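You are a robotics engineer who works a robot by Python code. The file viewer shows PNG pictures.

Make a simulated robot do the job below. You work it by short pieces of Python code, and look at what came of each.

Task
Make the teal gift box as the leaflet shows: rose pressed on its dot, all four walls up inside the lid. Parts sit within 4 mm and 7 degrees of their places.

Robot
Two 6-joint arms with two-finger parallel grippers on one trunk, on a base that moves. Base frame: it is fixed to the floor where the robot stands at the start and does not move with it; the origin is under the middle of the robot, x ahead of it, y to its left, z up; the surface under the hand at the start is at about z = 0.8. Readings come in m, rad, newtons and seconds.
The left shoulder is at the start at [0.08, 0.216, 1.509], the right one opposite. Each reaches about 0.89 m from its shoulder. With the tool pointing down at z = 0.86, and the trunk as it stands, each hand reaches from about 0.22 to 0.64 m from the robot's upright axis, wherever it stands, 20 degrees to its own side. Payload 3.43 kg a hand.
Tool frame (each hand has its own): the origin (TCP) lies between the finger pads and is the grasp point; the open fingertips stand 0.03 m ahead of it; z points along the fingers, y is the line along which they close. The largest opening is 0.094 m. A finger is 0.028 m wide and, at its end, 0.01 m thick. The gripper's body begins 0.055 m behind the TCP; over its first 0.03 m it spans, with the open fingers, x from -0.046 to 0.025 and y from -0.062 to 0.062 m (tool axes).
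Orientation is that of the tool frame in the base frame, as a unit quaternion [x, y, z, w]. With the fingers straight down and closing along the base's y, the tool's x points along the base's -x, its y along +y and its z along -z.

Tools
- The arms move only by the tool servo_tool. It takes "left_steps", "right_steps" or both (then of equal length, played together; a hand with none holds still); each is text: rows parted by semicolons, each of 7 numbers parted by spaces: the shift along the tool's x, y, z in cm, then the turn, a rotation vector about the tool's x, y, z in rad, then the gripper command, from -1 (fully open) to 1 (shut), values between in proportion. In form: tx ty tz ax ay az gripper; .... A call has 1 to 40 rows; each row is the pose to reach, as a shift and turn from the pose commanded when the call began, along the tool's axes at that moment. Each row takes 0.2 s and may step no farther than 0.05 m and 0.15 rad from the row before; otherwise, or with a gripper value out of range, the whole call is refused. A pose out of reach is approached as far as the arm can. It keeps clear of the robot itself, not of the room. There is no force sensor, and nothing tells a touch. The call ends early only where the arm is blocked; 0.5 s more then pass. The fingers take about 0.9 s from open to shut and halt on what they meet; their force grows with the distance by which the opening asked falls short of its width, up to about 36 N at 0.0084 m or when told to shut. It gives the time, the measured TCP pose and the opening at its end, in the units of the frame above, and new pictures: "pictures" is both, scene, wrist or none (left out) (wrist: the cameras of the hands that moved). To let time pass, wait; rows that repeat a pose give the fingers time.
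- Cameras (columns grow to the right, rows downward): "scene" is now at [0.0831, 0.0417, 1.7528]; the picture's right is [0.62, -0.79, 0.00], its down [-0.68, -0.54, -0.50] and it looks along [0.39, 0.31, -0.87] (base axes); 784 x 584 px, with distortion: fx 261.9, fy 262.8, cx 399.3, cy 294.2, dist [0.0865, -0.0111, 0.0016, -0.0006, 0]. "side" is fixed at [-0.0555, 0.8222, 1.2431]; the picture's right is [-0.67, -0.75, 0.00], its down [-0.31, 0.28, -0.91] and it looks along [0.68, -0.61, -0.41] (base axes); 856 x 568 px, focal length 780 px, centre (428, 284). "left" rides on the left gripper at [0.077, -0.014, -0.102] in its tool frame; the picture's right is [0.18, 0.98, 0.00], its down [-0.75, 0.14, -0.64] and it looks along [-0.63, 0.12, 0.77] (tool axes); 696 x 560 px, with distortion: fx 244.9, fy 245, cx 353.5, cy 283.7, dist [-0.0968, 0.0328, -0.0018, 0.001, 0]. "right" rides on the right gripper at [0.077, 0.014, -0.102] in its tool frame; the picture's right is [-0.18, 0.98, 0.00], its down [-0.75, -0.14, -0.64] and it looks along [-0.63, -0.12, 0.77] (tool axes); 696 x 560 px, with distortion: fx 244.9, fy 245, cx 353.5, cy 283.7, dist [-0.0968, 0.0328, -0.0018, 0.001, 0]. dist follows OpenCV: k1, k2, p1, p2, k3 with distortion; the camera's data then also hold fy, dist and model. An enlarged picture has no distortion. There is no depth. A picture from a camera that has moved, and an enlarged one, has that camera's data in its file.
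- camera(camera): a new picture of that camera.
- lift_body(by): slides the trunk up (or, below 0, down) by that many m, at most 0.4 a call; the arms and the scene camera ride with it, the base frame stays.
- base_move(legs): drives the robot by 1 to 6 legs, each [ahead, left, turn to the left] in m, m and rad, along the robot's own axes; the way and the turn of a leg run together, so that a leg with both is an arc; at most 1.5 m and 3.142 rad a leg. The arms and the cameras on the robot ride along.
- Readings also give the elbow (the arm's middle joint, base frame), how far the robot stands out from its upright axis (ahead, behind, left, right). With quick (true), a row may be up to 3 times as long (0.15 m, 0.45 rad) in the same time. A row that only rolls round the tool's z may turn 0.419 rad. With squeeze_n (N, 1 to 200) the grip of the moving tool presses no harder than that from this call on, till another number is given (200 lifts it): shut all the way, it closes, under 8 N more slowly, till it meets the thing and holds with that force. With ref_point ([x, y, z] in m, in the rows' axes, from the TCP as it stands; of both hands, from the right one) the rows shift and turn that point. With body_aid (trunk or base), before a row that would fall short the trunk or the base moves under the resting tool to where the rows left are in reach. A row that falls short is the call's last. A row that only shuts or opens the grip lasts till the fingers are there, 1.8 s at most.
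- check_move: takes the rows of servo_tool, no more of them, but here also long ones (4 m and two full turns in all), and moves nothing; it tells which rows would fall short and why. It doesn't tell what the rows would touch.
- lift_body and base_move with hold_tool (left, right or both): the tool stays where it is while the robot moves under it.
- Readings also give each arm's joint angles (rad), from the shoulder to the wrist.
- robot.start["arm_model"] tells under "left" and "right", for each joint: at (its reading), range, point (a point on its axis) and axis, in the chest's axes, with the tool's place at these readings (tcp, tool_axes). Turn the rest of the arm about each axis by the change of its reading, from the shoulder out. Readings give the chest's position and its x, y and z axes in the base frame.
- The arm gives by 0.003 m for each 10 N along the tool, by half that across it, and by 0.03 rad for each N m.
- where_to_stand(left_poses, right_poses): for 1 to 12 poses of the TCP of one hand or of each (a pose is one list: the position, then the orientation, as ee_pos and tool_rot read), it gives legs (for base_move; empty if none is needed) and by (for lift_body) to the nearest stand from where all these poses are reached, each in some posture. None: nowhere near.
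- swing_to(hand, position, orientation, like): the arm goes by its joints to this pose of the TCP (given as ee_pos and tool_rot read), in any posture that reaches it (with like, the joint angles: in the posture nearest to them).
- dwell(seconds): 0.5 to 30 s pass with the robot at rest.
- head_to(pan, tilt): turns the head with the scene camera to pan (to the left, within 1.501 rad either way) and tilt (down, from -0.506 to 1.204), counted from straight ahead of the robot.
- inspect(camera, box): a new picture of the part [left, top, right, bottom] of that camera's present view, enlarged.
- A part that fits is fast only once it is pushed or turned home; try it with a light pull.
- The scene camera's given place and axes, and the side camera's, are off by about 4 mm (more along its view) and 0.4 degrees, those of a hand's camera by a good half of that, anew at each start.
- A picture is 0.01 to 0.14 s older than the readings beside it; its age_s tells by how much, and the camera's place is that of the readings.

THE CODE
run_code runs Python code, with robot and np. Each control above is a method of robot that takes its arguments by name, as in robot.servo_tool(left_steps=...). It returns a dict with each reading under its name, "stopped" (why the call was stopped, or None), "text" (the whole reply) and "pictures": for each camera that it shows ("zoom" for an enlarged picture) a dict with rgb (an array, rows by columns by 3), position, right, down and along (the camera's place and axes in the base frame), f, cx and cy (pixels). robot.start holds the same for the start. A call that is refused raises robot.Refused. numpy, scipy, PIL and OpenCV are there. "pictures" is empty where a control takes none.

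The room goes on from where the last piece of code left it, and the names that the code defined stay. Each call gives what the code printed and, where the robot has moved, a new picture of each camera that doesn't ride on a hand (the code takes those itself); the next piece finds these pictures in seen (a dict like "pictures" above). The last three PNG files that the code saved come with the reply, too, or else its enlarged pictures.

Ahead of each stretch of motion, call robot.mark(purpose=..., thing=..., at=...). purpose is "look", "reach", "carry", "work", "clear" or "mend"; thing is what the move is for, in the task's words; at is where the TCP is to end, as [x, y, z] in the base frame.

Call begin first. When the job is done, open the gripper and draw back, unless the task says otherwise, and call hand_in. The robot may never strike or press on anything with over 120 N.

Request:
begin()

```text
The code runs in /workdir/runs/start0.
time: 0.0
left_ee_pos: [0.4451, 0.4577, 1.0614]
left_tool_rot: [0.0, 1.0, -0.001, 0.0]
left_grip_width: 0.0939
left_joint angles: [0.586, 0.272, 0.0, 1.724, 0.0, -1.997, -0.586]
left_elbow: [0.1899, 0.2852, 1.1697]
right_ee_pos: [0.5245, 0.0908, 1.0922]
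right_tool_rot: [0.0, 1.0, 0.0, 0.0]
right_grip_width: 0.0943
right_joint angles: [-0.604, 0.578, 0.0, 1.342, 0.0, -1.92, 0.604]
right_elbow: [0.2691, -0.0858, 1.2246]
trunk travel left (down, up): [-0.84, 0.0]
robot x, y, heading: [-0.0001, -0.0046, 0.001]
stands out: [0.578, 0.332, 0.52, 0.313]
chest position: [0.0003, -0.0003, 1.5084]
chest axes: [[1.0, 0.0, -0.0002], [0.0, 1.0, -0.0001], [0.0002, 0.0001, 1.0]]
head pan, tilt: [0.667, 1.051]
at 0 s; pictures: scene, side
```

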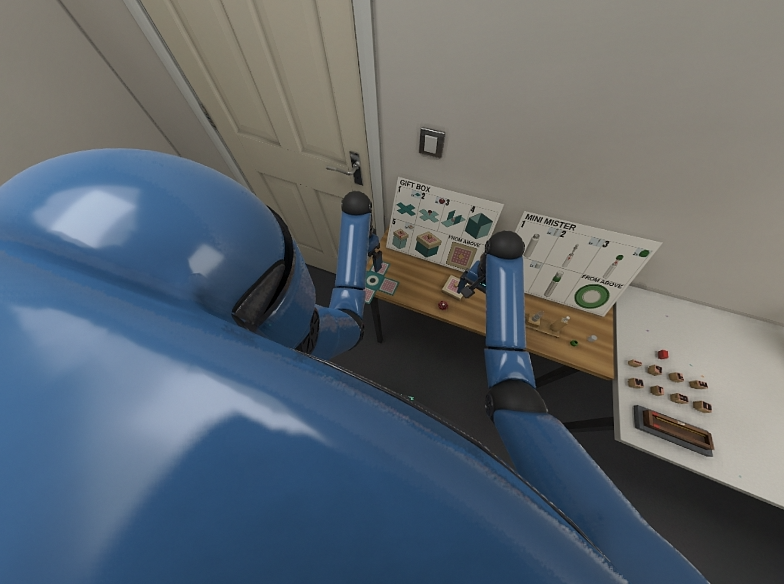

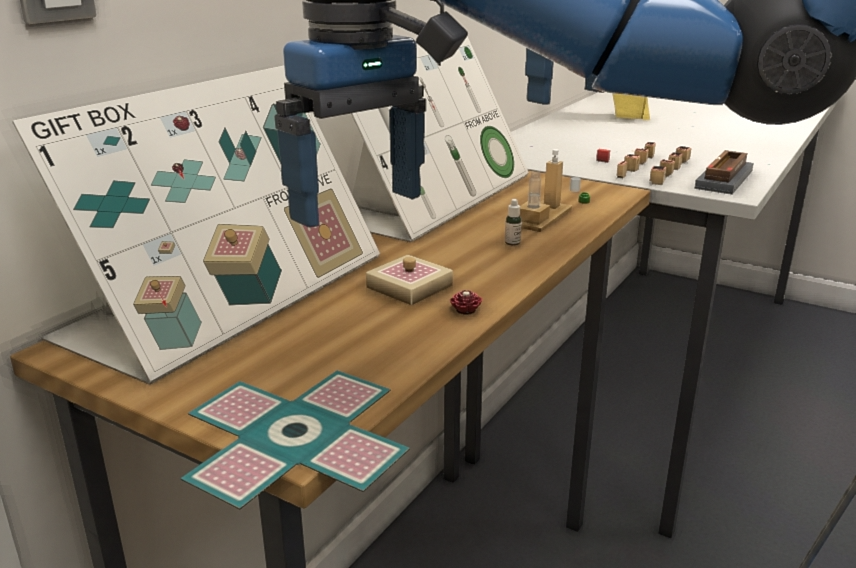

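```python
from PIL import Image
import cv2
def save(p,n): Image.fromarray(p['rgb']).save(n)
r=robot.inspect(camera='side',box=[0,50,400,400]); save(r['pictures']['zoom'],'a.png')
r=robot.inspect(camera='scene',box=[380,170,510,280]); save(r['pictures']['zoom'],'b.png')
r=robot.inspect(camera='side',box=[160,350,430,530]); save(r['pictures']['zoom'],'c.png')
print(r['text'])
print(robot.start['arm_model'])
print(robot.start.keys())
```

```text
3.16 times; it has an f, cx and cy of its own
{'left': {'at': [0.5873, 0.27157, 0.0, 1.72508, 0.0, -1.99648, -0.5873], 'range': [[-1.8675, 1.8675], [-1.15192, 2.16421], [0.0, 0.0], [0.03491, 2.56563], [-2.86234, 2.86234], [-2.00713, 2.00713], [-3.00197, 3.00197]], 'point': [[0.0796, 0.2154, 0.1021], [0.0796, 0.2154, 0.0003], [0.1039, 0.2316, -0.1045], [0.1903, 0.2891, -0.3389], [0.2801, 0.3488, -0.3307], [0.4438, 0.4578, -0.2414], [0.4438, 0.4578, -0.3114]], 'axis': [[-0.0002, -0.0001, 1.0], [0.5541, -0.8325, 0.0], [0.0, 0.0, 0.0], [0.5541, -0.8325, 0.0], [-0.758, -0.5046, -0.4132], [0.5541, -0.8324, 0.0], [-0.0003, -0.0002, 1.0]], 'slides': [False, False, False, False, False, False, False], 'tcp': [0.4438, 0.4578, -0.4464], 'tool_axes': [[-1.0, -0.0001, -0.0003], [-0.0001, 1.0, 0.0002], [0.0003, 0.0002, -1.0]]}, 'right': {'at': [-0.60353, 0.57683, 0.0, 1.34233, 0.0, -1.91916, 0.60353], 'range': [[-1.8675, 1.8675], [-1.15192, 2.16421], [0.0, 0.0], [0.03491, 2.56563], [-2.86234, 2.86234], [-2.00713, 2.00713], [-3.00197, 3.00197]], 'point': [[0.0796, -0.2158, 0.1021], [0.0796, -0.2158, 0.0002], [0.1285, -0.1821, -0.0909], [0.268, -0.086, -0.2833], [0.357, -0.0246, -0.2834], [0.5241, 0.0906, -0.2096], [0.5241, 0.0906, -0.2796]], 'axis': [[0.0002, 0.0001, -1.0], [0.5676, -0.8233, 0.0], [0.0, 0.0, 0.0], [0.5676, -0.8233, 0.0], [0.7738,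 0.5335, 0.3416], [0.5676, -0.8233, 0.0001], [0.0002, 0.0, -1.0]], 'slides': [False, False, False, False, False, False, False], 'tcp': [0.5242, 0.0906, -0.4146], 'tool_axes': [[-1.0, 0.0, -0.0002], [0.0, 1.0, 0.0], [0.0002, 0.0, -1.0]]}}
dict_keys(['stopped', 'text', 'time', 'left_ee_pos', 'left_tool_rot', 'left_grip_width', 'left_joint angles', 'left_elbow', 'right_ee_pos', 'right_tool_rot', 'right_grip_width', 'right_joint angles', 'right_elbow', 'trunk travel left (down, up)', 'robot x, y, heading', 'stands out', 'chest position', 'chest axes', 'head pan, tilt', 'pictures', 'arm_model'])
at 0 s; pictures: a.png, b.png, c.png
```

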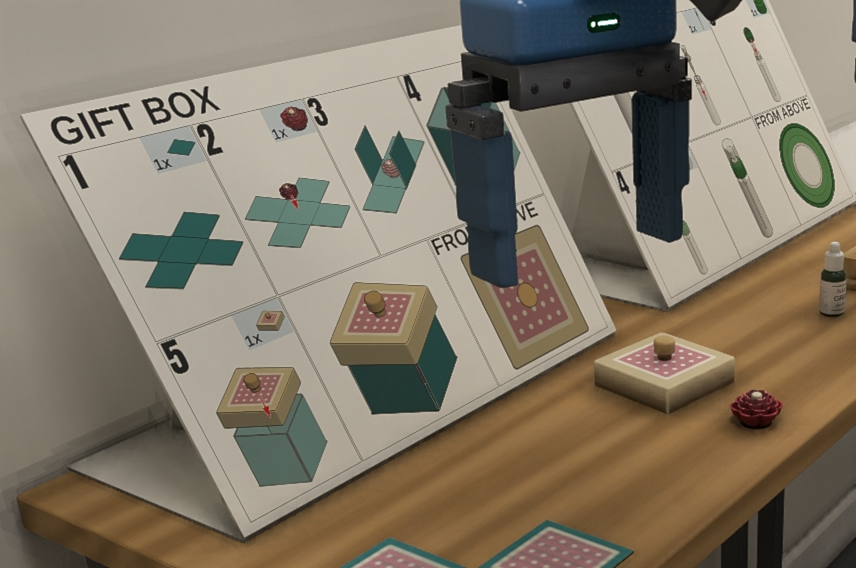

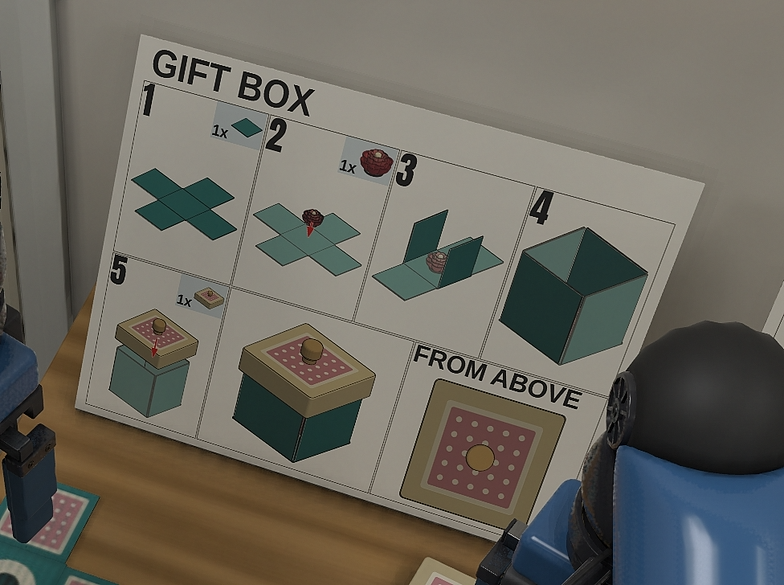

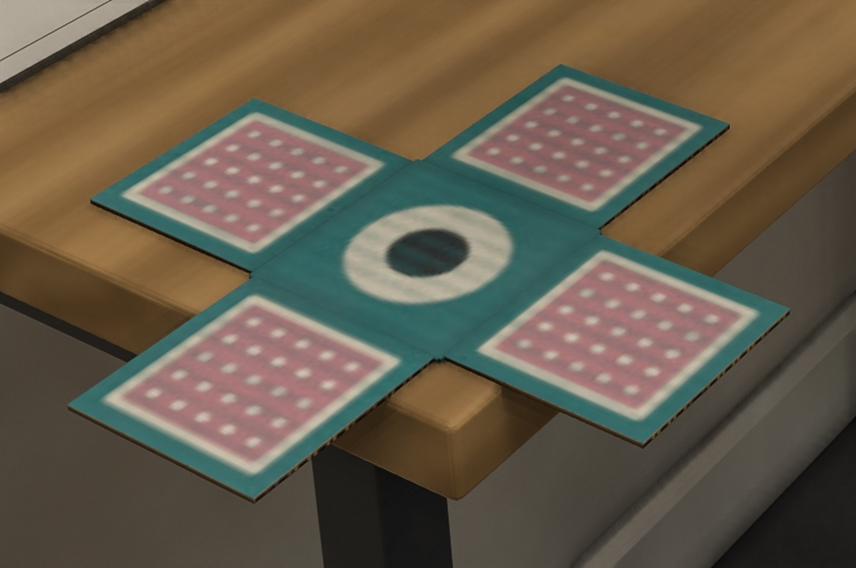

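```python
P={}
r=robot.camera(camera='left'); P['l0']=r['pictures']['left']; save(P['l0'],'a.png')
r=robot.camera(camera='right'); P['r0']=r['pictures']['right']; save(P['r0'],'b.png')
r=robot.inspect(camera='side',box=[350,235,500,335]); P['sz_lid']=r['pictures']['zoom']; save(r['pictures']['zoom'],'c.png')
print({k:v for k,v in P['l0'].items() if k!='rgb'})
print({k:v for k,v in P['sz_lid'].items() if k!='rgb'})
print({k:v for k,v in robot.start['pictures']['scene'].items() if k!='rgb'})
```

```text
{'position': array([0.3679, 0.4455, 1.1631]), 'right': array([-0.1841,  0.9829,  0.0011]), 'down': array([0.7531, 0.1403, 0.6428]), 'along': array([ 0.6316,  0.1191, -0.7661]), 'f': 244.9, 'cx': 353.5, 'cy': 283.7, 'fy': 245.0, 'dist': array([-0.0968,  0.0328, -0.0018,  0.001 ,  0.    ]), 'model': 'radial', 'age_s': 0.042}
{'position': array([-0.0555,  0.8222,  1.2431]), 'right': array([-0.6657, -0.7463,  0.    ]), 'down': array([-0.3087,  0.2754, -0.9104]), 'along': array([ 0.6794, -0.606 , -0.4137]), 'f': 4432.0, 'cx': 445.0, 'cy': 278.3, 'age_s': 0.042}
{'position': array([0.0831, 0.0417, 1.7528]), 'right': array([ 0.6186, -0.7857,  0.    ]), 'down': array([-0.6816, -0.5366, -0.4974]), 'along': array([ 0.3908,  0.3077, -0.8675]), 'f': 261.9, 'cx': 399.3, 'cy': 294.2, 'fy': 262.8, 'dist': array([ 0.0865, -0.0111,  0.0016, -0.0006,  0.    ]), 'model': 'radial', 'age_s': 0.043}
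at 0 s; pictures: a.png, b.png, c.png
```

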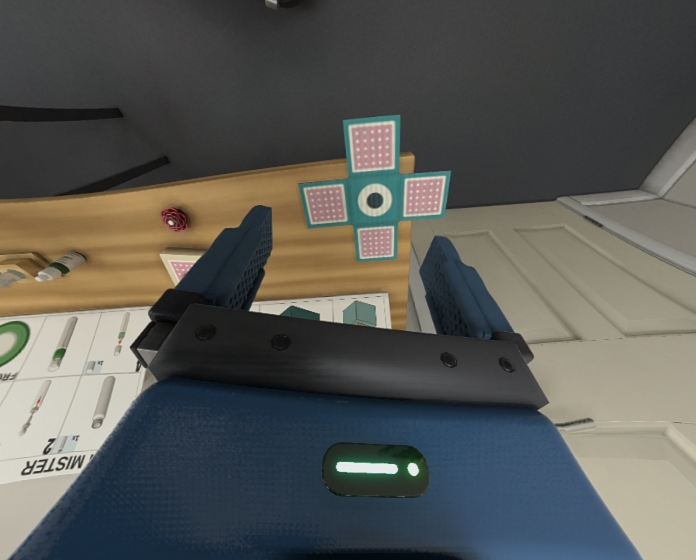

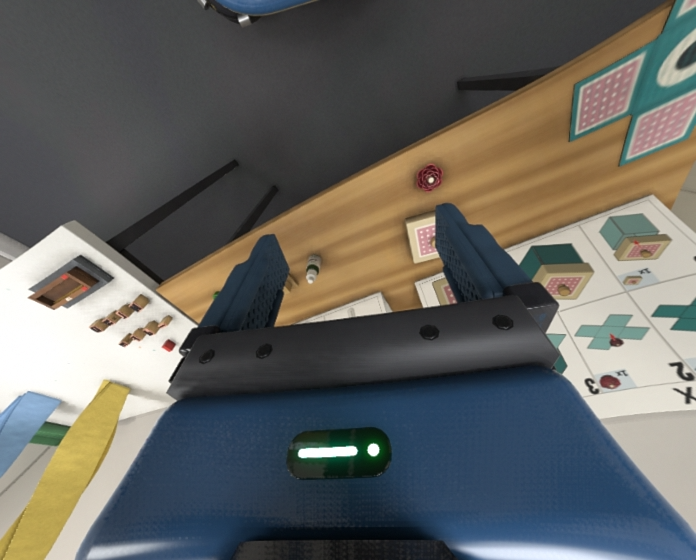

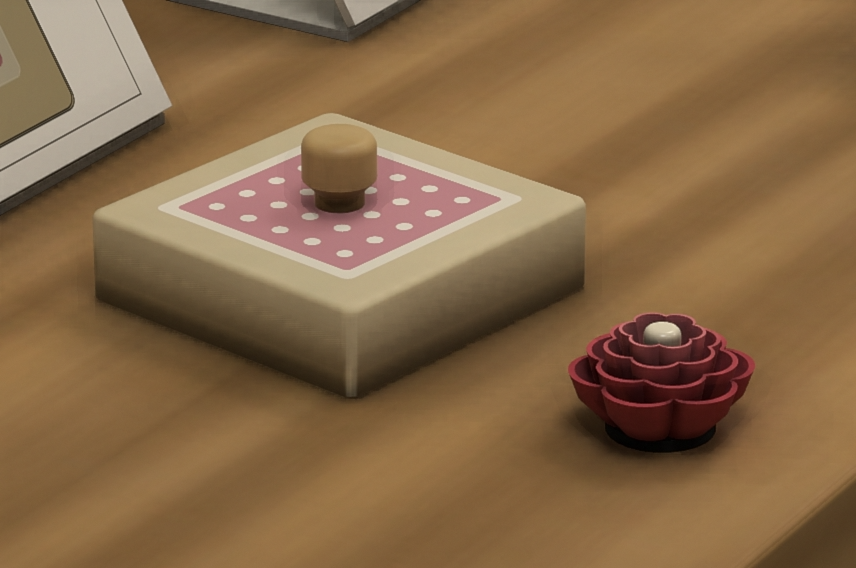

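```python
def ray(p,uv):
    u,v=uv
    if 'dist' in p and p.get('dist') is not None:
        K=np.array([[p['f'],0,p['cx']],[0,p.get('fy',p['f']),p['cy']],[0,0,1.]])
        x,y=cv2.undistortPointsIter(np.array([[[u,v]]],float),K,np.array(p['dist'],float),None,None,(3,100,1e-9))[0,0]
    else:
        x=(u-p['cx'])/p['f']; y=(v-p['cy'])/p.get('fy',p['f'])
    d=np.array(p['right'])*x+np.array(p['down'])*y+np.array(p['along'])
    return np.array(p['position']),d/np.linalg.norm(d)
def onz(p,uv,z):
    o,d=ray(p,uv); return o+d*(z-o[2])/d[2]
def proj(p,X):
    X=np.atleast_2d(X)-np.array(p['position'])
    c=np.stack([X@p['right'],X@p['down'],X@p['along']],1)
    K=np.array([[p['f'],0,p['cx']],[0,p.get('fy',p['f']),p['cy']],[0,0,1.]])
    d=np.array(p['dist'],float) if p.get('dist') is not None else np.zeros(5)
    return cv2.projectPoints(c,np.zeros(3),np.zeros(3),K,d)[0][:,0]
def tri(obs):
    A=np.zeros((3,3));b=np.zeros(3);R=[]
    for p,uv in obs:
        o,d=ray(p,uv);M=np.eye(3)-np.outer(d,d);A+=M;b+=M@o;R.append((o,M))
    X=np.linalg.solve(A,b)
    return X,[round(float(np.linalg.norm(M@(X-o))),4) for o,M in R]
np.set_printoptions(precision=4,suppress=True)
def Z(cam,box,name,fn=None):
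    r=robot.inspect(camera=cam,box=box); P[name]=r['pictures']['zoom']
    if fn: save(P[name],fn)
    return P[name]
Z('left',[285,105,465,270],'lz_box','a.png')
Z('side',[160,350,430,530],'sz_box')
Z('scene',[340,250,420,320],'cz_box','b.png')
Z('scene',[420,260,490,320],'cz_lid','c.png')
for k in ['lz_box','sz_box','cz_box']: print({a:v for a,v in P[k].items() if a!='rgb'},P[k]['rgb'].shape)
```

```text
{'position': array([0.3679, 0.4455, 1.1631]), 'right': array([-0.1841,  0.9829,  0.0011]), 'down': array([0.7531, 0.1403, 0.6428]), 'along': array([ 0.6316,  0.1191, -0.7661]), 'f': 787.7, 'cx': 274.8, 'cy': 605.9, 'age_s': 0.042} (562, 696, 3)
{'position': array([-0.0555,  0.8222,  1.2431]), 'right': array([-0.6657, -0.7463,  0.    ]), 'down': array([-0.3087,  0.2754, -0.9104]), 'along': array([ 0.6794, -0.606 , -0.4137]), 'f': 2462.2, 'cx': 847.7, 'cy': -208.3, 'age_s': 0.042} (568, 856, 3)
{'position': array([0.0831, 0.0417, 1.7528]), 'right': array([ 0.6186, -0.7857,  0.    ]), 'down': array([-0.6816, -0.5366, -0.4974]), 'along': array([ 0.3908,  0.3077, -0.8675]), 'f': 2199.4, 'cx': 552.6, 'cy': 369.2, 'age_s': 0.043} (585, 784, 3)
at 0 s; pictures: a.png, b.png, c.png
```

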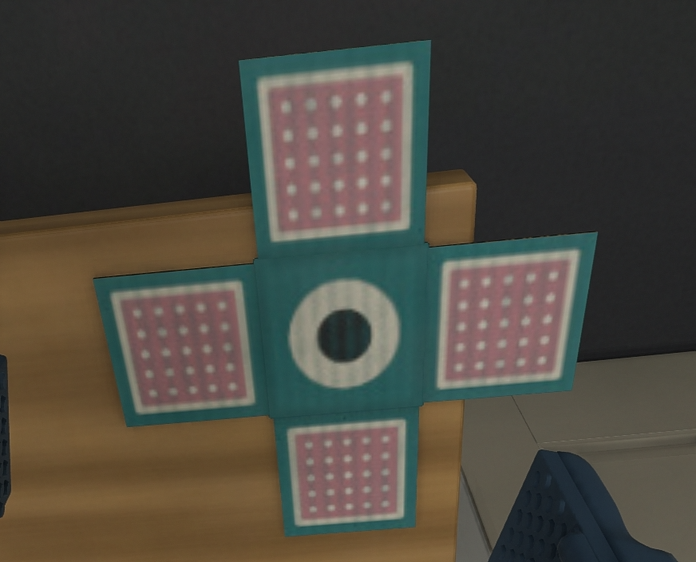

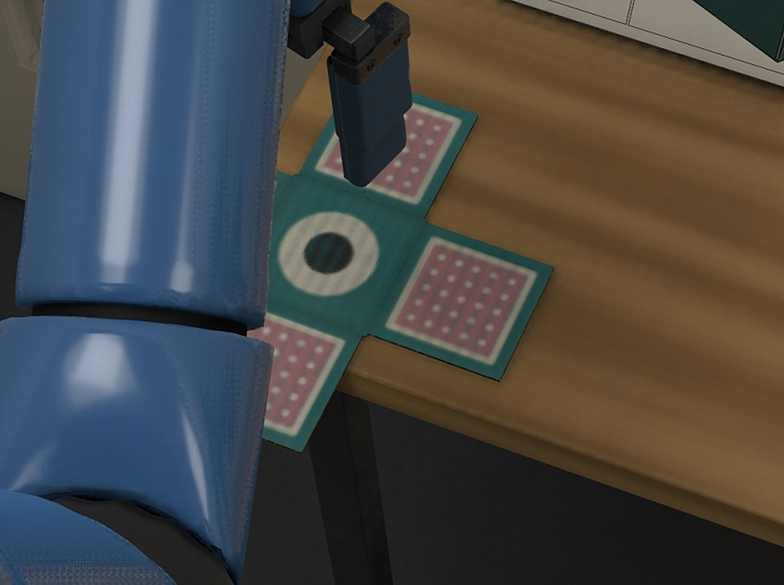

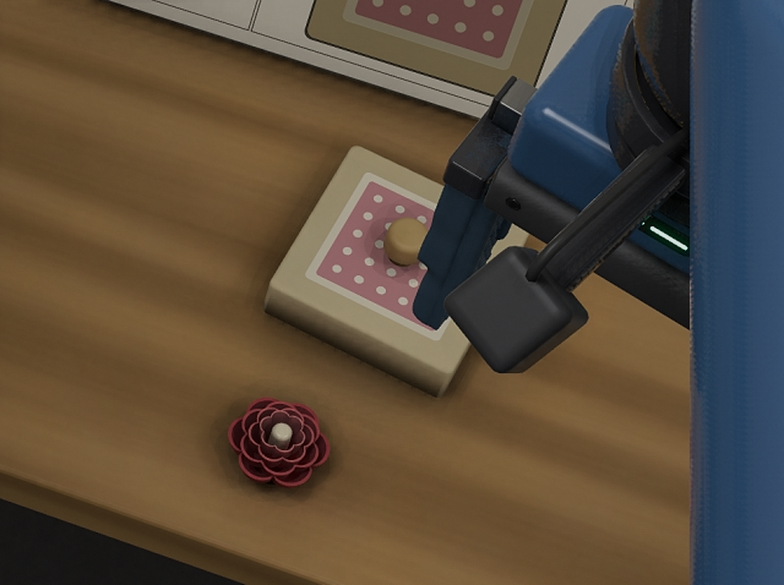

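```python
L,S,C=P['lz_box'],P['sz_box'],P['cz_box']
pts={
'near_-y':[(L,(239,60)),(S,(790,311)),(C,(302,451))],
'near_+y':[(L,(431,40)),(S,(644,444))],
'-y_near':[(L,(93,278)),(S,(729,124)),(C,(499,380))],
'-y_far':[(L,(128,426)),(S,(561,65)),(C,(553,266))],
'+y_near':[(L,(597,232)),(S,(254,498))],
'+y_far':[(L,(571,390)),(S,(68,407))],
'far_-y':[(L,(286,535)),(S,(253,98)),(C,(478,113))],
'far_+y':[(L,(415,527)),(S,(91,201))],
'b_n-':[(L,(256,261)),(S,(600,232)),(C,(365,336))],
'b_n+':[(L,(426,245)),(S,(441,359))],
'b_f-':[(L,(272,417)),(S,(420,160)),(C,(426,219))],
'b_f+':[(L,(421,404)),(S,(250,275))],
'dot':[(L,(345,335)),(S,(428,253)),(C,(329,253))],
'tablecorner':[(L,(474,181)),(S,(455,428))],
}
for k,v in pts.items(): print(k,*tri(v), [onz(p,uv,0.802)[:2] for p,uv in v])
Z('left',[140,190,230,290],'lz_lid','a.png')
Z('right',[390,150,480,270],'rz_lid','b.png')
```

```text
near_-y [0.3993 0.441  0.808 ] [0.0039, 0.0018, 0.0033] [array([0.4031, 0.4387]), array([0.4032, 0.4359]), array([0.3996, 0.4466])]
near_+y [0.3829 0.507  0.8041] [0.0011, 0.0011] [array([0.3838, 0.5082]), array([0.3841, 0.5048])]
-y_near [0.488  0.3909 0.8101] [0.0035, 0.0018, 0.0025] [array([0.4938, 0.3875]), array([0.4952, 0.3842]), array([0.4901, 0.396 ])]
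-y_far [0.5554 0.4105 0.811 ] [0.0033, 0.0025, 0.0024] [array([0.5632, 0.4075]), array([0.5637, 0.4036]), array([0.5594, 0.4165])]
+y_near [0.4338 0.597  0.8045] [0.0009, 0.0009] [array([0.4349, 0.5988]), array([0.4356, 0.5954])]
+y_far [0.5029 0.6164 0.8038] [0.001, 0.001] [array([0.5044, 0.6181]), array([0.5038, 0.6152])]
far_-y [0.6055 0.4999 0.8112] [0.0035, 0.0021, 0.0031] [array([0.6138, 0.4983]), array([0.6157, 0.4945]), array([0.6107, 0.5078])]
far_+y [0.5929 0.5656 0.8043] [0.0012, 0.0012] [array([0.5955, 0.5673]), array([0.5945, 0.5639])]
b_n- [0.4675 0.4591 0.8092] [0.0043, 0.0018, 0.0034] [array([0.4735, 0.4573]), array([0.4733, 0.4537]), array([0.4682, 0.4649])]
b_n+ [0.4522 0.5271 0.8035] [0.0012, 0.0012] [array([0.4534, 0.5284]), array([0.4527, 0.5256])]
b_f- [0.5377 0.479  0.8106] [0.0036, 0.0026, 0.003] [array([0.5451, 0.4777]), array([0.5452, 0.4731]), array([0.5414, 0.4861])]
b_f+ [0.5235 0.5476 0.8041] [0.0005, 0.0005] [array([0.5248, 0.5485]), array([0.5256, 0.5461])]
dot [0.4924 0.5047 0.8099] [0.0039, 0.0018, 0.0034] [array([0.4982, 0.5035]), array([0.4994, 0.4997]), array([0.4944, 0.5118])]
tablecorner [0.4254 0.5398 0.8016] [0.0008, 0.0008] [array([0.4259, 0.5403]), array([0.4242, 0.5396])]
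at 0 s; pictures: a.png, b.png
```

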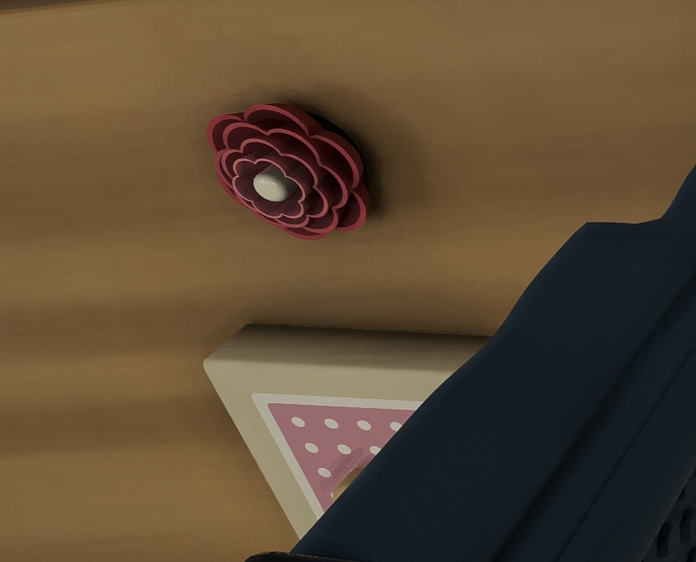

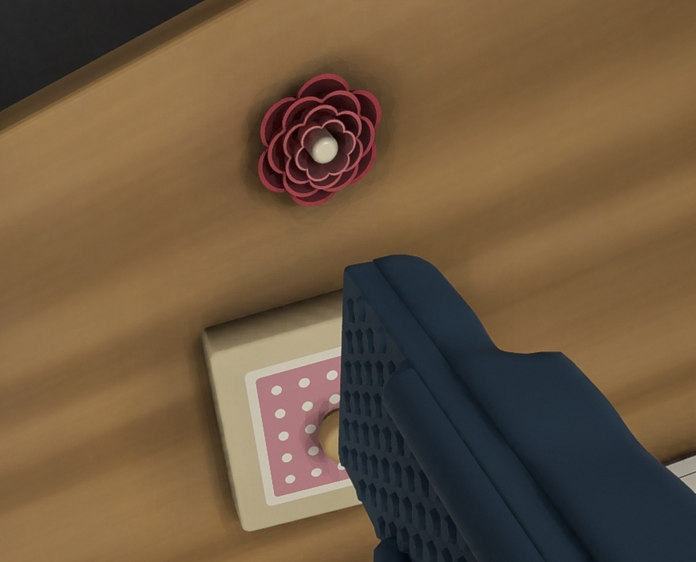

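```python
SL,CL,LL,RL=P['sz_lid'],P['cz_lid'],P['lz_lid'],P['rz_lid']
print('pearl',*tri([(SL,(662,329)),(CL,(281,432)),(LL,(269,184)),(RL,(324,149))]))
print('pearl hands',*tri([(LL,(269,184)),(RL,(324,149))]))
print('pearl side+hands',*tri([(SL,(662,329)),(LL,(269,184)),(RL,(324,149))]))
print('lid top near -y',*tri([(SL,(585,200)),(LL,(204,364)),(RL,(204,334))]))
for n,uv in dict(far_p=(95,212),near_p=(351,306),near_m=(585,200),far_m=(331,112)).items(): print(n,onz(SL,uv,0.823))
for n,uv in dict(far_p=(96,300),near_p=(351,398),near_m=(584,289)).items(): print(n,onz(SL,uv,0.80))
print('knob',*tri([(SL,(339,137)),(CL,(408,238))]))
print('rose foot',onz(SL,(661,432),0.80))
S0=robot.start['pictures']['side']
for n,uv in dict(corner=(304,483),front2=(648,190),back=(12,354),leaf_l=(148,382),leaf_r=(379,258),leaf2=(413,240),bottle=(513,243)).items(): print(n,onz(S0,uv,0.80))
print('table edge L',onz(L,(0,236),0.8),onz(L,(250,206),0.8),onz(L,(470,183),0.8),onz(L,(458,555),0.8))
Z('side',[190,100,330,200],'t','a.png')
Z('side',[230,395,372,490],'t','b.png')
Z('side',[300,360,442,455],'t','c.png')
```

```text
pearl [0.5732 0.1993 0.8293] [0.0014, 0.0048, 0.0004, 0.0043]
pearl hands [0.5765 0.1967 0.826 ] [0.0007, 0.0007]
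pearl side+hands [0.5757 0.1963 0.8271] [0.0011, 0.001, 0.001]
lid top near -y [0.6393 0.1575 0.8257] [0.001, 0.0038, 0.0047]
far_p [0.7179 0.2434 0.823 ]
near_p [0.6373 0.2328 0.823 ]
near_m [0.6459 0.1519 0.823 ]
far_m [0.7283 0.1612 0.823 ]
far_p [0.7184 0.2438 0.8   ]
near_p [0.6372 0.2331 0.8   ]
near_m [0.6453 0.1523 0.8   ]
knob [0.6695 0.2089 0.8479] [0.0003, 0.0003]
rose foot [0.5776 0.1925 0.8   ]
corner [0.4292 0.536  0.8   ]
front2 [ 0.7153 -0.416   0.8   ]
back [0.8449 0.6581 0.8   ]
leaf_l [0.6825 0.5674 0.8   ]
leaf_r [0.79   0.1653 0.8   ]
leaf2 [0.8122 0.0797 0.8   ]
bottle [ 0.6991 -0.0277  0.8   ]
table edge L [0.4842 0.347  0.8   ] [0.4527 0.4511 0.8   ] [0.4273 0.5394 0.8   ] [0.6108 0.5978 0.8   ]
at 0 s; pictures: a.png, b.png, c.png
```

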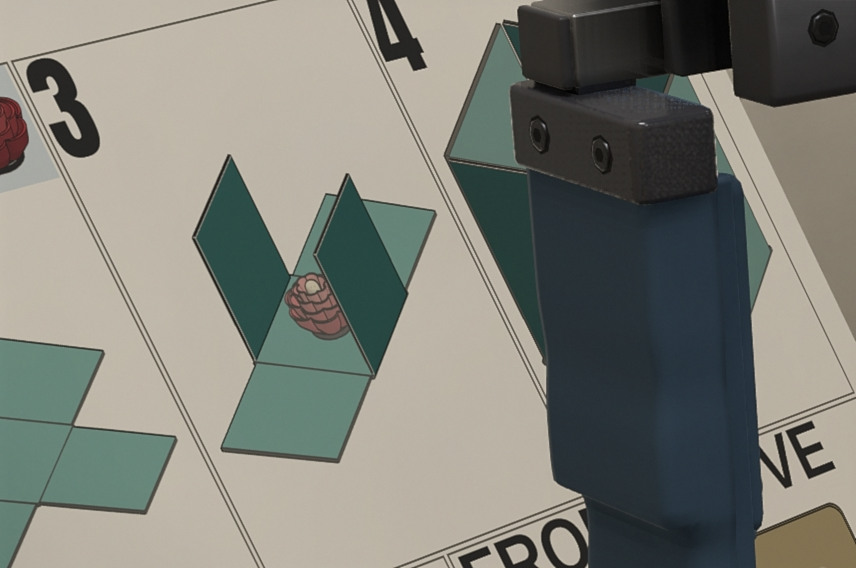

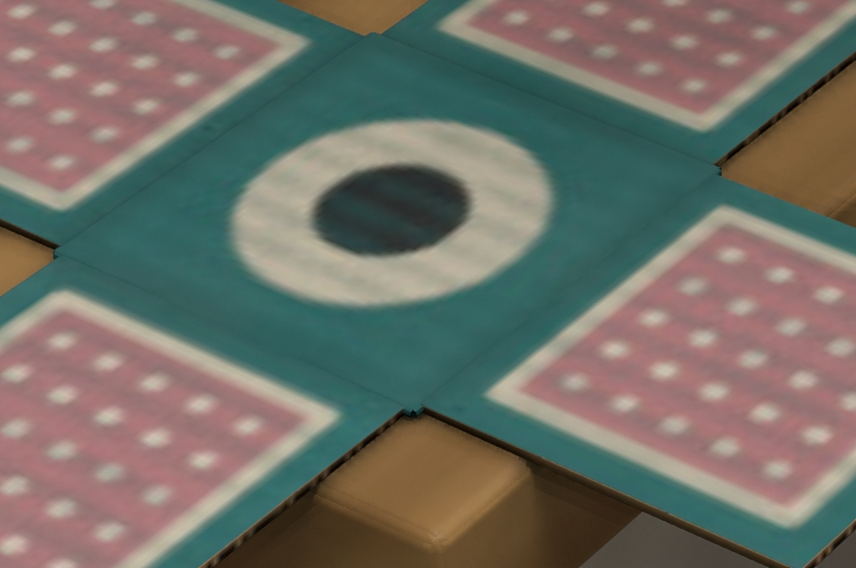

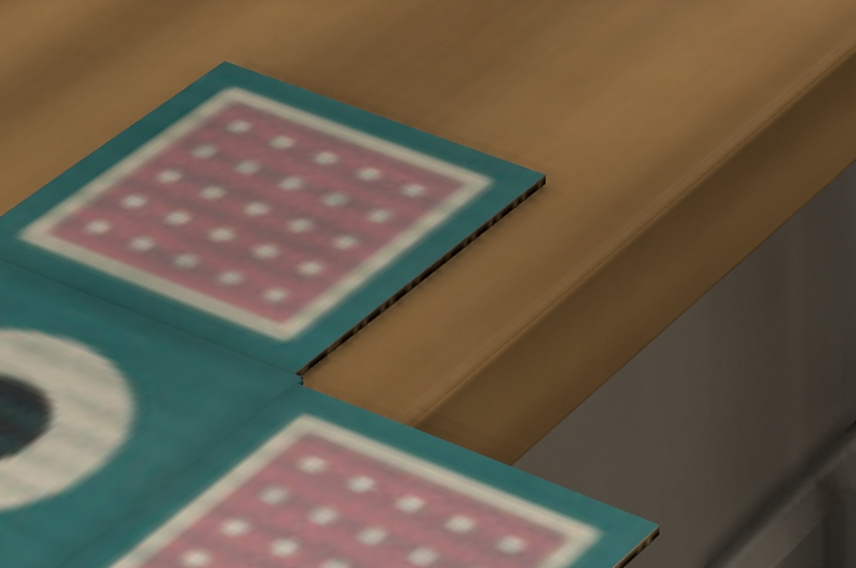

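```python
from scipy.spatial.transform import Rotation as Rot, Slerp
from scipy.optimize import least_squares
AM=robot.start['arm_model']
def fk(q,hand='left',dz=0.,frames=False):
    m=AM[hand]; p=np.array(m['tcp']); R=np.array(m['tool_axes']).T
    pts=[np.array(x) for x in m['point']]
    for i in range(6,-1,-1):
        a=np.array(m['axis'][i])
        if np.linalg.norm(a)<.5: continue
        Q=Rot.from_rotvec(a/np.linalg.norm(a)*(q[i]-m['at'][i])).as_matrix(); c=np.array(m['point'][i])
        p=c+Q@(p-c); R=Q@R
        for j in range(i+1,7): pts[j]=c+Q@(pts[j]-c)
    o=np.array([0.0003,-0.0003,1.5084+dz])
    if frames: return p+o,R,[x+o for x in pts]
    return p+o,R
IDX=[0,1,3,4,5,6]
def ik(p,R,q0,hand='left',dz=0.):
    def f(x):
        q=np.zeros(7);q[IDX]=x; a,b=fk(q,hand,dz)
        return np.r_[a-p,0.3*Rot.from_matrix(b@R.T).as_rotvec()]
    s=least_squares(f,np.array(q0)[IDX]); q=np.zeros(7); q[IDX]=s.x
    rg=np.array(AM[hand]['range']); mar=np.minimum(q-rg[:,0],rg[:,1]-q)[IDX].min()
    return q,np.linalg.norm(s.fun),mar
def Rz(a): return Rot.from_euler('z',a).as_matrix()
RD=np.diag([-1.,1,-1])
def Rdown(deg): return Rz(np.radians(deg))@RD
def foldpose(H,az,th,s,d=0.07):
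    # H hinge centre, az = azimuth (deg) pointing from the flap to the box centre, th fold angle, s=+-1 roll choice
    u=np.array([np.cos(np.radians(az)),np.sin(np.radians(az)),0]); w=np.array([-u[1],u[0],0]); t=np.radians(th)
    z=u*np.cos(t)-np.array([0,0,1.])*np.sin(t); x=s*w; y=np.cross(z,x)
    return H-d*z,np.stack([x,y,z],1)
H=np.array([0.4635,0.493,0.802])
for dz in [-0.11,-0.15]:
  for s in [1,-1]:
    print('dz',dz,'s',s)
    q=np.array(AM['left']['at']); q[6]+= -s*1.57
    for th in [110,90,75,60,45,30,15,0]:
        p,R=foldpose(H,16,th,s); q,e,m=ik(p,R,q,dz=dz); print(th,q.round(2),round(e,4),round(m,2))
  for n,p,R in [('rose',[.577,.196,.835],Rdown(0)),('lid',[.682,.198,.855],Rdown(6)),('lidhi',[.498,.503,.94],Rdown(16))]:
    q,e,m=ik(np.array(p),R,AM['left']['at'],dz=dz); print(n,q.round(2),round(e,4),round(m,2))
```

```text
dz -0.11 s 1
110 [ 0.57  0.66  0.    0.79 -0.1  -1.78 -1.87] 0.0 0.22
90 [ 0.63  0.33  0.    1.38  0.   -1.71 -1.92] 0.0 0.29
75 [ 0.69  0.14  0.    1.61  0.1  -1.52 -1.97] 0.0 0.49
60 [ 0.76 -0.03  0.    1.73  0.25 -1.24 -2.08] 0.0 0.77
45 [ 0.85 -0.15  0.    1.72  0.5  -0.93 -2.31] 0.0 0.69
30 [ 0.94 -0.22  0.    1.6   0.98 -0.7  -2.79] 0.0 0.21
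15 [ 1.01 -0.19  0.    1.35  1.66 -0.7  -3.48] 0.0 -0.48
0 [ 1.04 -0.06  0.    0.93  2.17 -0.98 -4.03] 0.0 -1.02
dz -0.11 s -1
110 [ 0.57  0.66  0.    0.79 -0.1  -1.78  1.28] 0.0 0.22
90 [ 0.63  0.33  0.    1.38  0.   -1.71  1.22] 0.0 0.29
75 [ 0.69  0.14  0.    1.61  0.1  -1.52  1.17] 0.0 0.49
60 [ 0.76 -0.03  0.    1.73  0.25 -1.24  1.06] 0.0 0.77
45 [ 0.85 -0.15  0.    1.72  0.5  -0.93  0.83] 0.0 0.84
30 [ 0.94 -0.22  0.    1.6   0.98 -0.7   0.35] 0.0 0.93
15 [ 1.01 -0.19  0.    1.35  1.66 -0.71 -0.34] 0.0 0.86
0 [ 1.04 -0.06  0.    0.93  2.17 -0.98 -0.88] 0.0 0.7
rose [-0.04  0.42  0.    1.14  0.   -1.55  0.04] 0.0 0.45
lid [-0.03  0.96  0.    0.22  0.   -1.16  0.13] 0.006 0.18
lidhi [ 0.6   0.46  0.    1.41  0.   -1.86 -0.32] 0.0 0.15
dz -0.15 s 1
110 [ 0.57  0.63  0.    0.96 -0.1  -1.93 -1.88] 0.0 0.07
90 [ 0.63  0.34  0.    1.49  0.   -1.83 -1.92] 0.0 0.17
75 [ 0.69  0.16  0.    1.72  0.1  -1.64 -1.96] 0.0 0.37
60 [ 0.76 -0.02  0.    1.84  0.24 -1.36 -2.05] 0.0 0.65
45 [ 0.85 -0.16  0.    1.85  0.46 -1.04 -2.24] 0.0 0.71
30 [ 0.94 -0.24  0.    1.75  0.87 -0.77 -2.64] 0.0 0.36
15 [ 1.01 -0.25  0.    1.53  1.5  -0.7  -3.28] 0.0 -0.27
0 [ 1.04 -0.16  0.    1.2   2.06 -0.89 -3.85] 0.0 -0.85
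dz -0.15 s -1
110 [ 0.57  0.63  0.    0.96 -0.11 -1.93  1.26] 0.0 0.07
90 [ 0.63  0.34  0.    1.49  0.   -1.83  1.22] 0.0 0.17
75 [ 0.69  0.16  0.    1.72  0.1  -1.64  1.18] 0.0 0.37
60 [ 0.76 -0.02  0.    1.84  0.24 -1.36  1.09] 0.0 0.65
45 [ 0.85 -0.16  0.    1.85  0.46 -1.04  0.9 ] 0.0 0.71
30 [ 0.94 -0.24  0.    1.75  0.87 -0.77  0.5 ] 0.0 0.82
15 [ 1.01 -0.25  0.    1.53  1.5  -0.7  -0.14] 0.0 0.86
0 [ 1.04 -0.16  0.    1.2   2.06 -0.9  -0.71] 0.0 0.8
rose [-0.04  0.41  0.    1.28  0.   -1.68  0.04] 0.0 0.32
lid [-0.03  0.84  0.    0.59  0.   -1.42  0.13] 0.0 0.55
lidhi [ 0.6   0.48  0.    1.49 -0.   -1.97 -0.32] 0.0 0.03
at 0 s; pictures: none, as the robot has not moved
```

```python
def G(w): return float(np.clip(1-2*w/0.094,-1,1))
def meas(r,h='left'): return np.array(r[h+'_ee_pos']),Rot.from_quat(r[h+'_tool_rot']).as_matrix()
CMD={h:[*meas(robot.start,h),-1.] for h in ['left','right']}
LAST=[robot.start]
def rows(h,T):
    p0,R0,_=CMD[h]
    return '; '.join(' '.join('%.5f'%v for v in [*(R0.T@(p-p0)*100),*Rot.from_matrix(R0.T@R).as_rotvec(),g]) for p,R,g in T)
def dense(W,n=60):
    # W: waypoints (p,R,g) -> dense list
    out=[W[0]]
    for a,b in zip(W[:-1],W[1:]):
        rv=Rot.from_matrix(a[1].T@b[1]).as_rotvec()
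        for t in np.linspace(0,1,n+1)[1:]:
            out.append((a[0]+(b[0]-a[0])*t,a[1]@Rot.from_rotvec(rv*t).as_matrix(),a[2]+(b[2]-a[2])*t))
    return out
def timed(D,vs=0.04,ws=0.13,n=None,ease=(2,2.5),blend=0.):
    ds=np.array([max(np.linalg.norm(b[0]-a[0])/vs,Rot.from_matrix(a[1].T@b[1]).magnitude()/ws,1e-6) for a,b in zip(D[:-1],D[1:])])
    s=np.r_[0,np.cumsum(ds)]; Ltot=s[-1]
    if n is None: n=int(np.ceil(Ltot+(ease[0]+ease[1])/2))
    t=np.linspace(0,n,2001); v=np.minimum(1,np.minimum((t+1e-3)/max(ease[0],1e-3),(n-t+1e-3)/max(ease[1],1e-3)))
    c=np.cumsum(v); c=(c-c[0])/(c[-1]-c[0])*Ltot
    si=np.interp(np.arange(1,n+1),t,c)
    Pp=np.array([d[0] for d in D]); gs=np.array([d[2] for d in D]); sl=Slerp(s,Rot.from_matrix(np.array([d[1] for d in D])))
    out=[]
    for x in si:
        x=min(x,Ltot); b=min(blend,x,Ltot-x); xs=np.linspace(x-b,x+b,15)
        out.append((np.array([np.interp(xs,s,Pp[:,k]).mean() for k in range(3)]),sl(x).as_matrix(),float(np.interp(x,s,gs))))
    return out
def path(W,h='left',**k): return timed(dense([tuple(CMD[h])]+[(np.array(p,float),R,g) for p,R,g in W]),**k)
def report(r):
    LAST[0]=r
    p,R=meas(r); 
    print('t',r['time'],'stopped',r['stopped'],'| L',p,'err mm',((p-CMD['left'][0])*1000).round(1),'rot deg',np.degrees(Rot.from_matrix(R@CMD['left'][1].T).as_rotvec()).round(2),'w',r['left_grip_width'],'q',r['left_joint angles'],'chest z',r['chest position'][2])
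    if r['stopped']: print(r['text'])
def run(T=None,TR=None,**k):
    a={}
    if T: a['left_steps']=rows('left',T)
    if TR: a['right_steps']=rows('right',TR)
    r=robot.servo_tool(**a,**k)
    if T: CMD['left']=list(T[-1])
    if TR: CMD['right']=list(TR[-1])
    report(r); return r
def chk(T=None,TR=None):
    a={}
    if T: a['left_steps']=rows('left',T)
    if TR: a['right_steps']=rows('right',TR)
    r=robot.check_move(**a); print(r['text']); return r
T=path([([0.576,0.197,1.045],Rdown(0),G(0.07))],n=11)
TR=path([([0.53,-0.17,1.06],Rdown(0),-1)],h='right',n=11)
chk(T,TR)
```

```text
every row is in reach
at 0 s; pictures: scene, side
```

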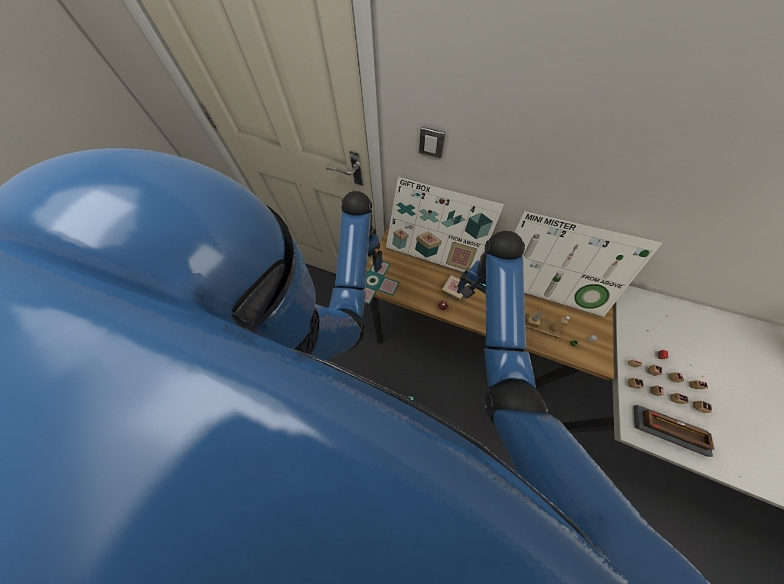

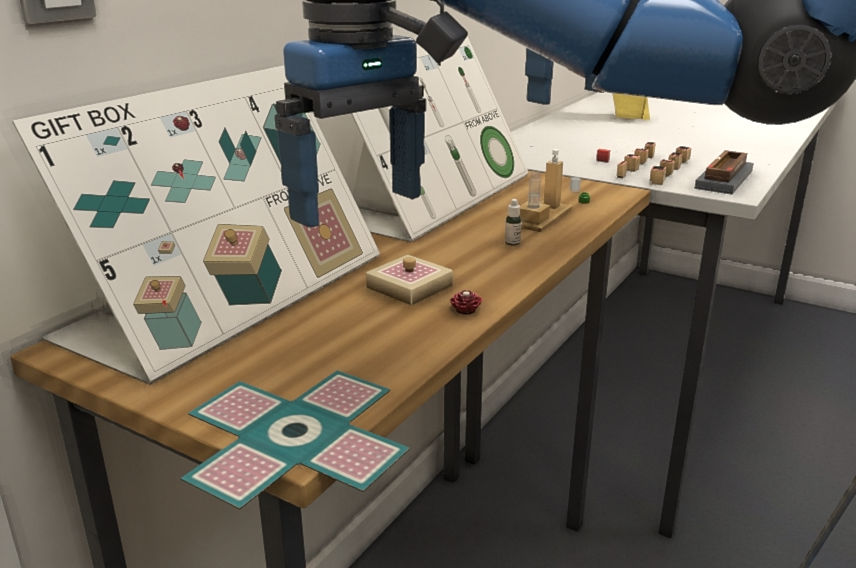

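```python
robot.mark(purpose='reach',thing='rose',at=[0.577,0.196,0.836])
r=run(T,TR,pictures='wrist'); P['l1']=r['pictures']['left']; POSE={'l0':meas(robot.start),'l1':meas(r)}
Z('left',[310,130,470,290],'l1z','a.png')
r=robot.lift_body(by=-0.14)
for h in CMD: CMD[h][0]=CMD[h][0]+np.array([0,0,-0.14])
report(r); print(r['text'])
P['l2']=robot.camera(camera='left')['pictures']['left']; POSE['l2']=meas(r); save(P['l2'],'b.png')
Z('left',[290,140,430,300],'l2z','c.png')
```

```text
t 3.1 stopped None | L [0.5749 0.1963 1.0439] err mm [-1.1 -0.7 -1.1] rot deg [0.23 0.23 0.23] w 0.07 q [-0.04, 0.419, 0.0, 1.447, -0.003, -1.869, 0.042] chest z 1.5084
t 5.4 stopped None | L [0.5757 0.1972 0.9053] err mm [-0.3  0.2  0.3] rot deg [0.23 0.23 0.23] w 0.07 q [-0.038, 0.421, 0.0, 1.442, -0.003, -1.866, 0.042] chest z 1.3699
time: 5.4
left_ee_pos: [0.5757, 0.1972, 0.9053]
left_tool_rot: [-0.002, 1.0, 0.002, -0.002]
left_grip_width: 0.07
left_joint angles: [-0.038, 0.421, 0.0, 1.442, -0.003, -1.866, 0.042]
left_elbow: [0.2601, 0.2115, 1.0545]
right_ee_pos: [0.5313, -0.1708, 0.9227]
right_tool_rot: [0.0, 1.0, 0.0, 0.0]
right_grip_width: 0.0943
right_joint angles: [-0.099, 0.312, 0.0, 1.663, 0.0, -1.976, 0.099]
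right_elbow: [0.2258, -0.1994, 1.0355]
trunk travel left (down, up): [-0.7, 0.14]
robot x, y, heading: [-0.0001, -0.0046, 0.001]
stands out: [0.622, 0.332, 0.305, 0.304]
chest position: [-0.0, 0.0, 1.3699]
chest axes: [[1.0, 0.0, 0.0], [0.0, 1.0, 0.0], [0.0, 0.0, 1.0]]
head pan, tilt: [0.667, 1.051]
at 5 s; pictures: scene, side, a.png, b.png, c.png
```

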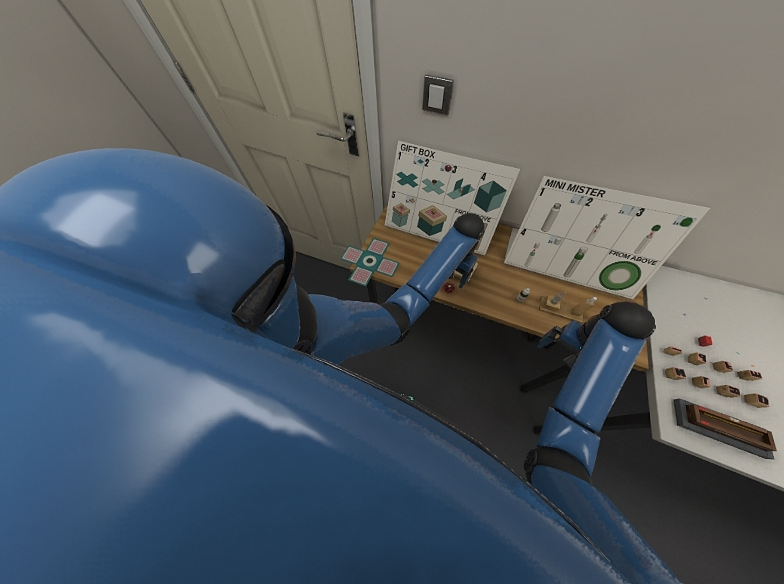

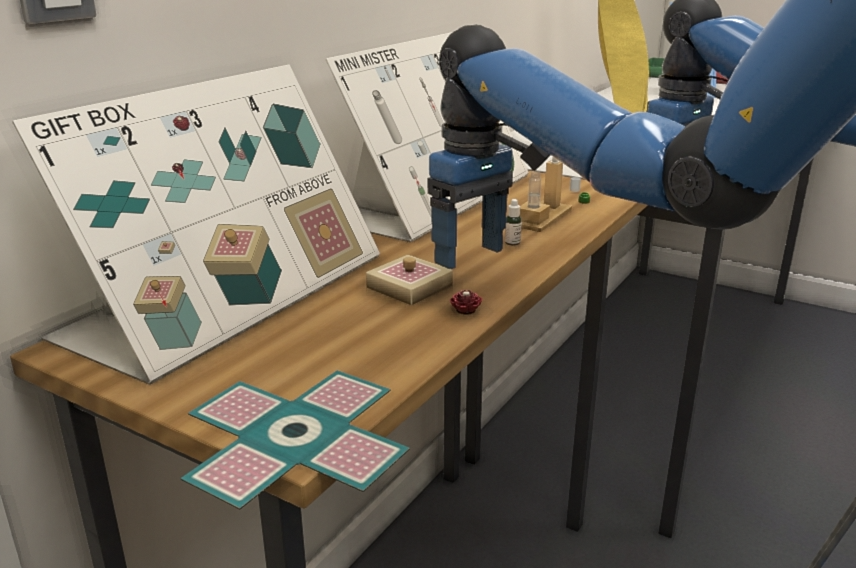

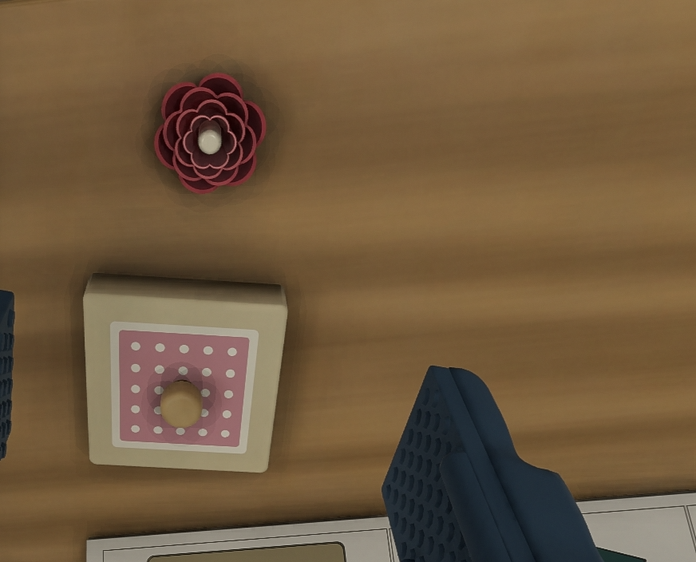

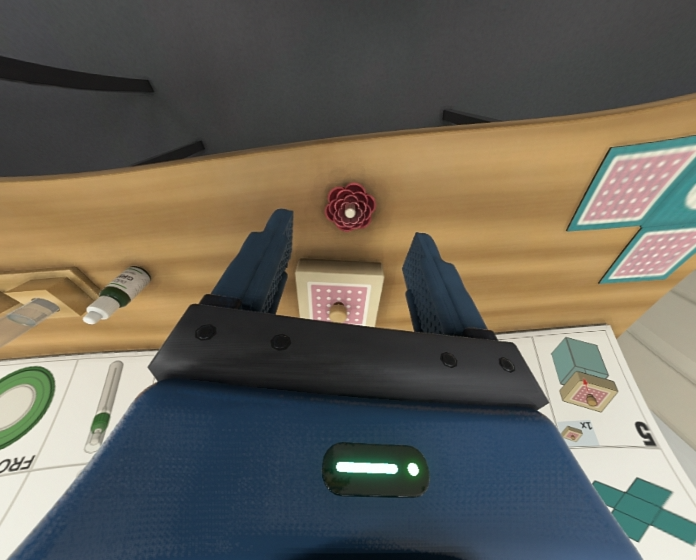

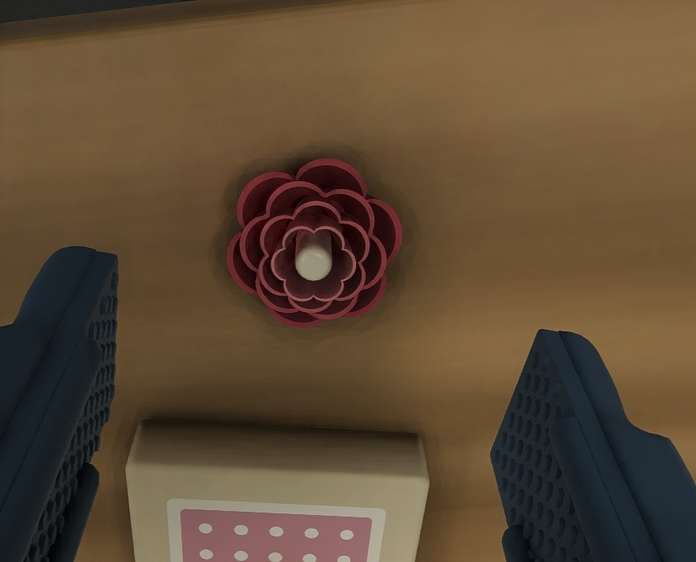

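```python
A,B=P['l1z'],P['l2z']
print('pearl',*tri([(A,(210,142)),(B,(313,263)),(LL,(269,184))]))
print('pearl+side',*tri([(A,(210,142)),(B,(313,263)),(LL,(269,184)),(SL,(662,335))]))
print('dot n-',*tri([(A,(135,346)),(B,(205,528)),(LL,(298,422))]),*tri([(A,(135,346)),(B,(205,528)),(LL,(298,422)),(SL,(462,200))]))
print('dot n+',*tri([(A,(232,352)),(B,(347,535)),(SL,(345,253))]))
for uv in [(135,346),(232,352),(135,429),(225,434)]: print(onz(A,uv,0.823))
print('knob',*tri([(A,(181,407)),(SL,(339,137))]))
# finger tips in tool frame
p,R=POSE['l2']
for uv,s in [((118,256),-1),((541,330),1),((491,454),1)]:
    o,d=ray(B,uv); o=R.T@(o-p); d=R.T@d; print(o, o+d*(0.03-o[2])/d[2], o+d*(s*0.035-o[1])/d[1])
Z('side',[410,215,540,325],'s2z','a.png')
Z('scene',[335,230,405,292],'c2z','b.png')
Z('left',[560,120,696,300],'l2box','c.png')
```

```text
pearl [0.5778 0.1944 0.8236] [0.0012, 0.0016, 0.0006]
pearl+side [0.5773 0.1943 0.8245] [0.0009, 0.0017, 0.001, 0.0009]
dot n- [0.6633 0.178  0.8239] [0.0015, 0.0011, 0.0006] [0.6622 0.178  0.8251] [0.0012, 0.0012, 0.0014, 0.001]
dot n+ [0.6564 0.2185 0.8261] [0.0007, 0.0012, 0.0006]
[0.6623 0.1771 0.823 ]
[0.6574 0.2184 0.823 ]
[0.7036 0.1822 0.823 ]
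[0.6985 0.2234 0.823 ]
knob [0.6777 0.2005 0.8424] [0.0009, 0.0009]
[ 0.0752 -0.0146 -0.1007] [ 0.0137 -0.0376  0.03  ] [ 0.0207 -0.035   0.0151]
[ 0.0752 -0.0146 -0.1007] [0.0136 0.0351 0.03  ] [0.0137 0.035  0.0298]
[ 0.0752 -0.0146 -0.1007] [-0.0137  0.0348  0.03  ] [-0.014   0.035   0.0306]
at 5 s; pictures: a.png, b.png, c.png
```

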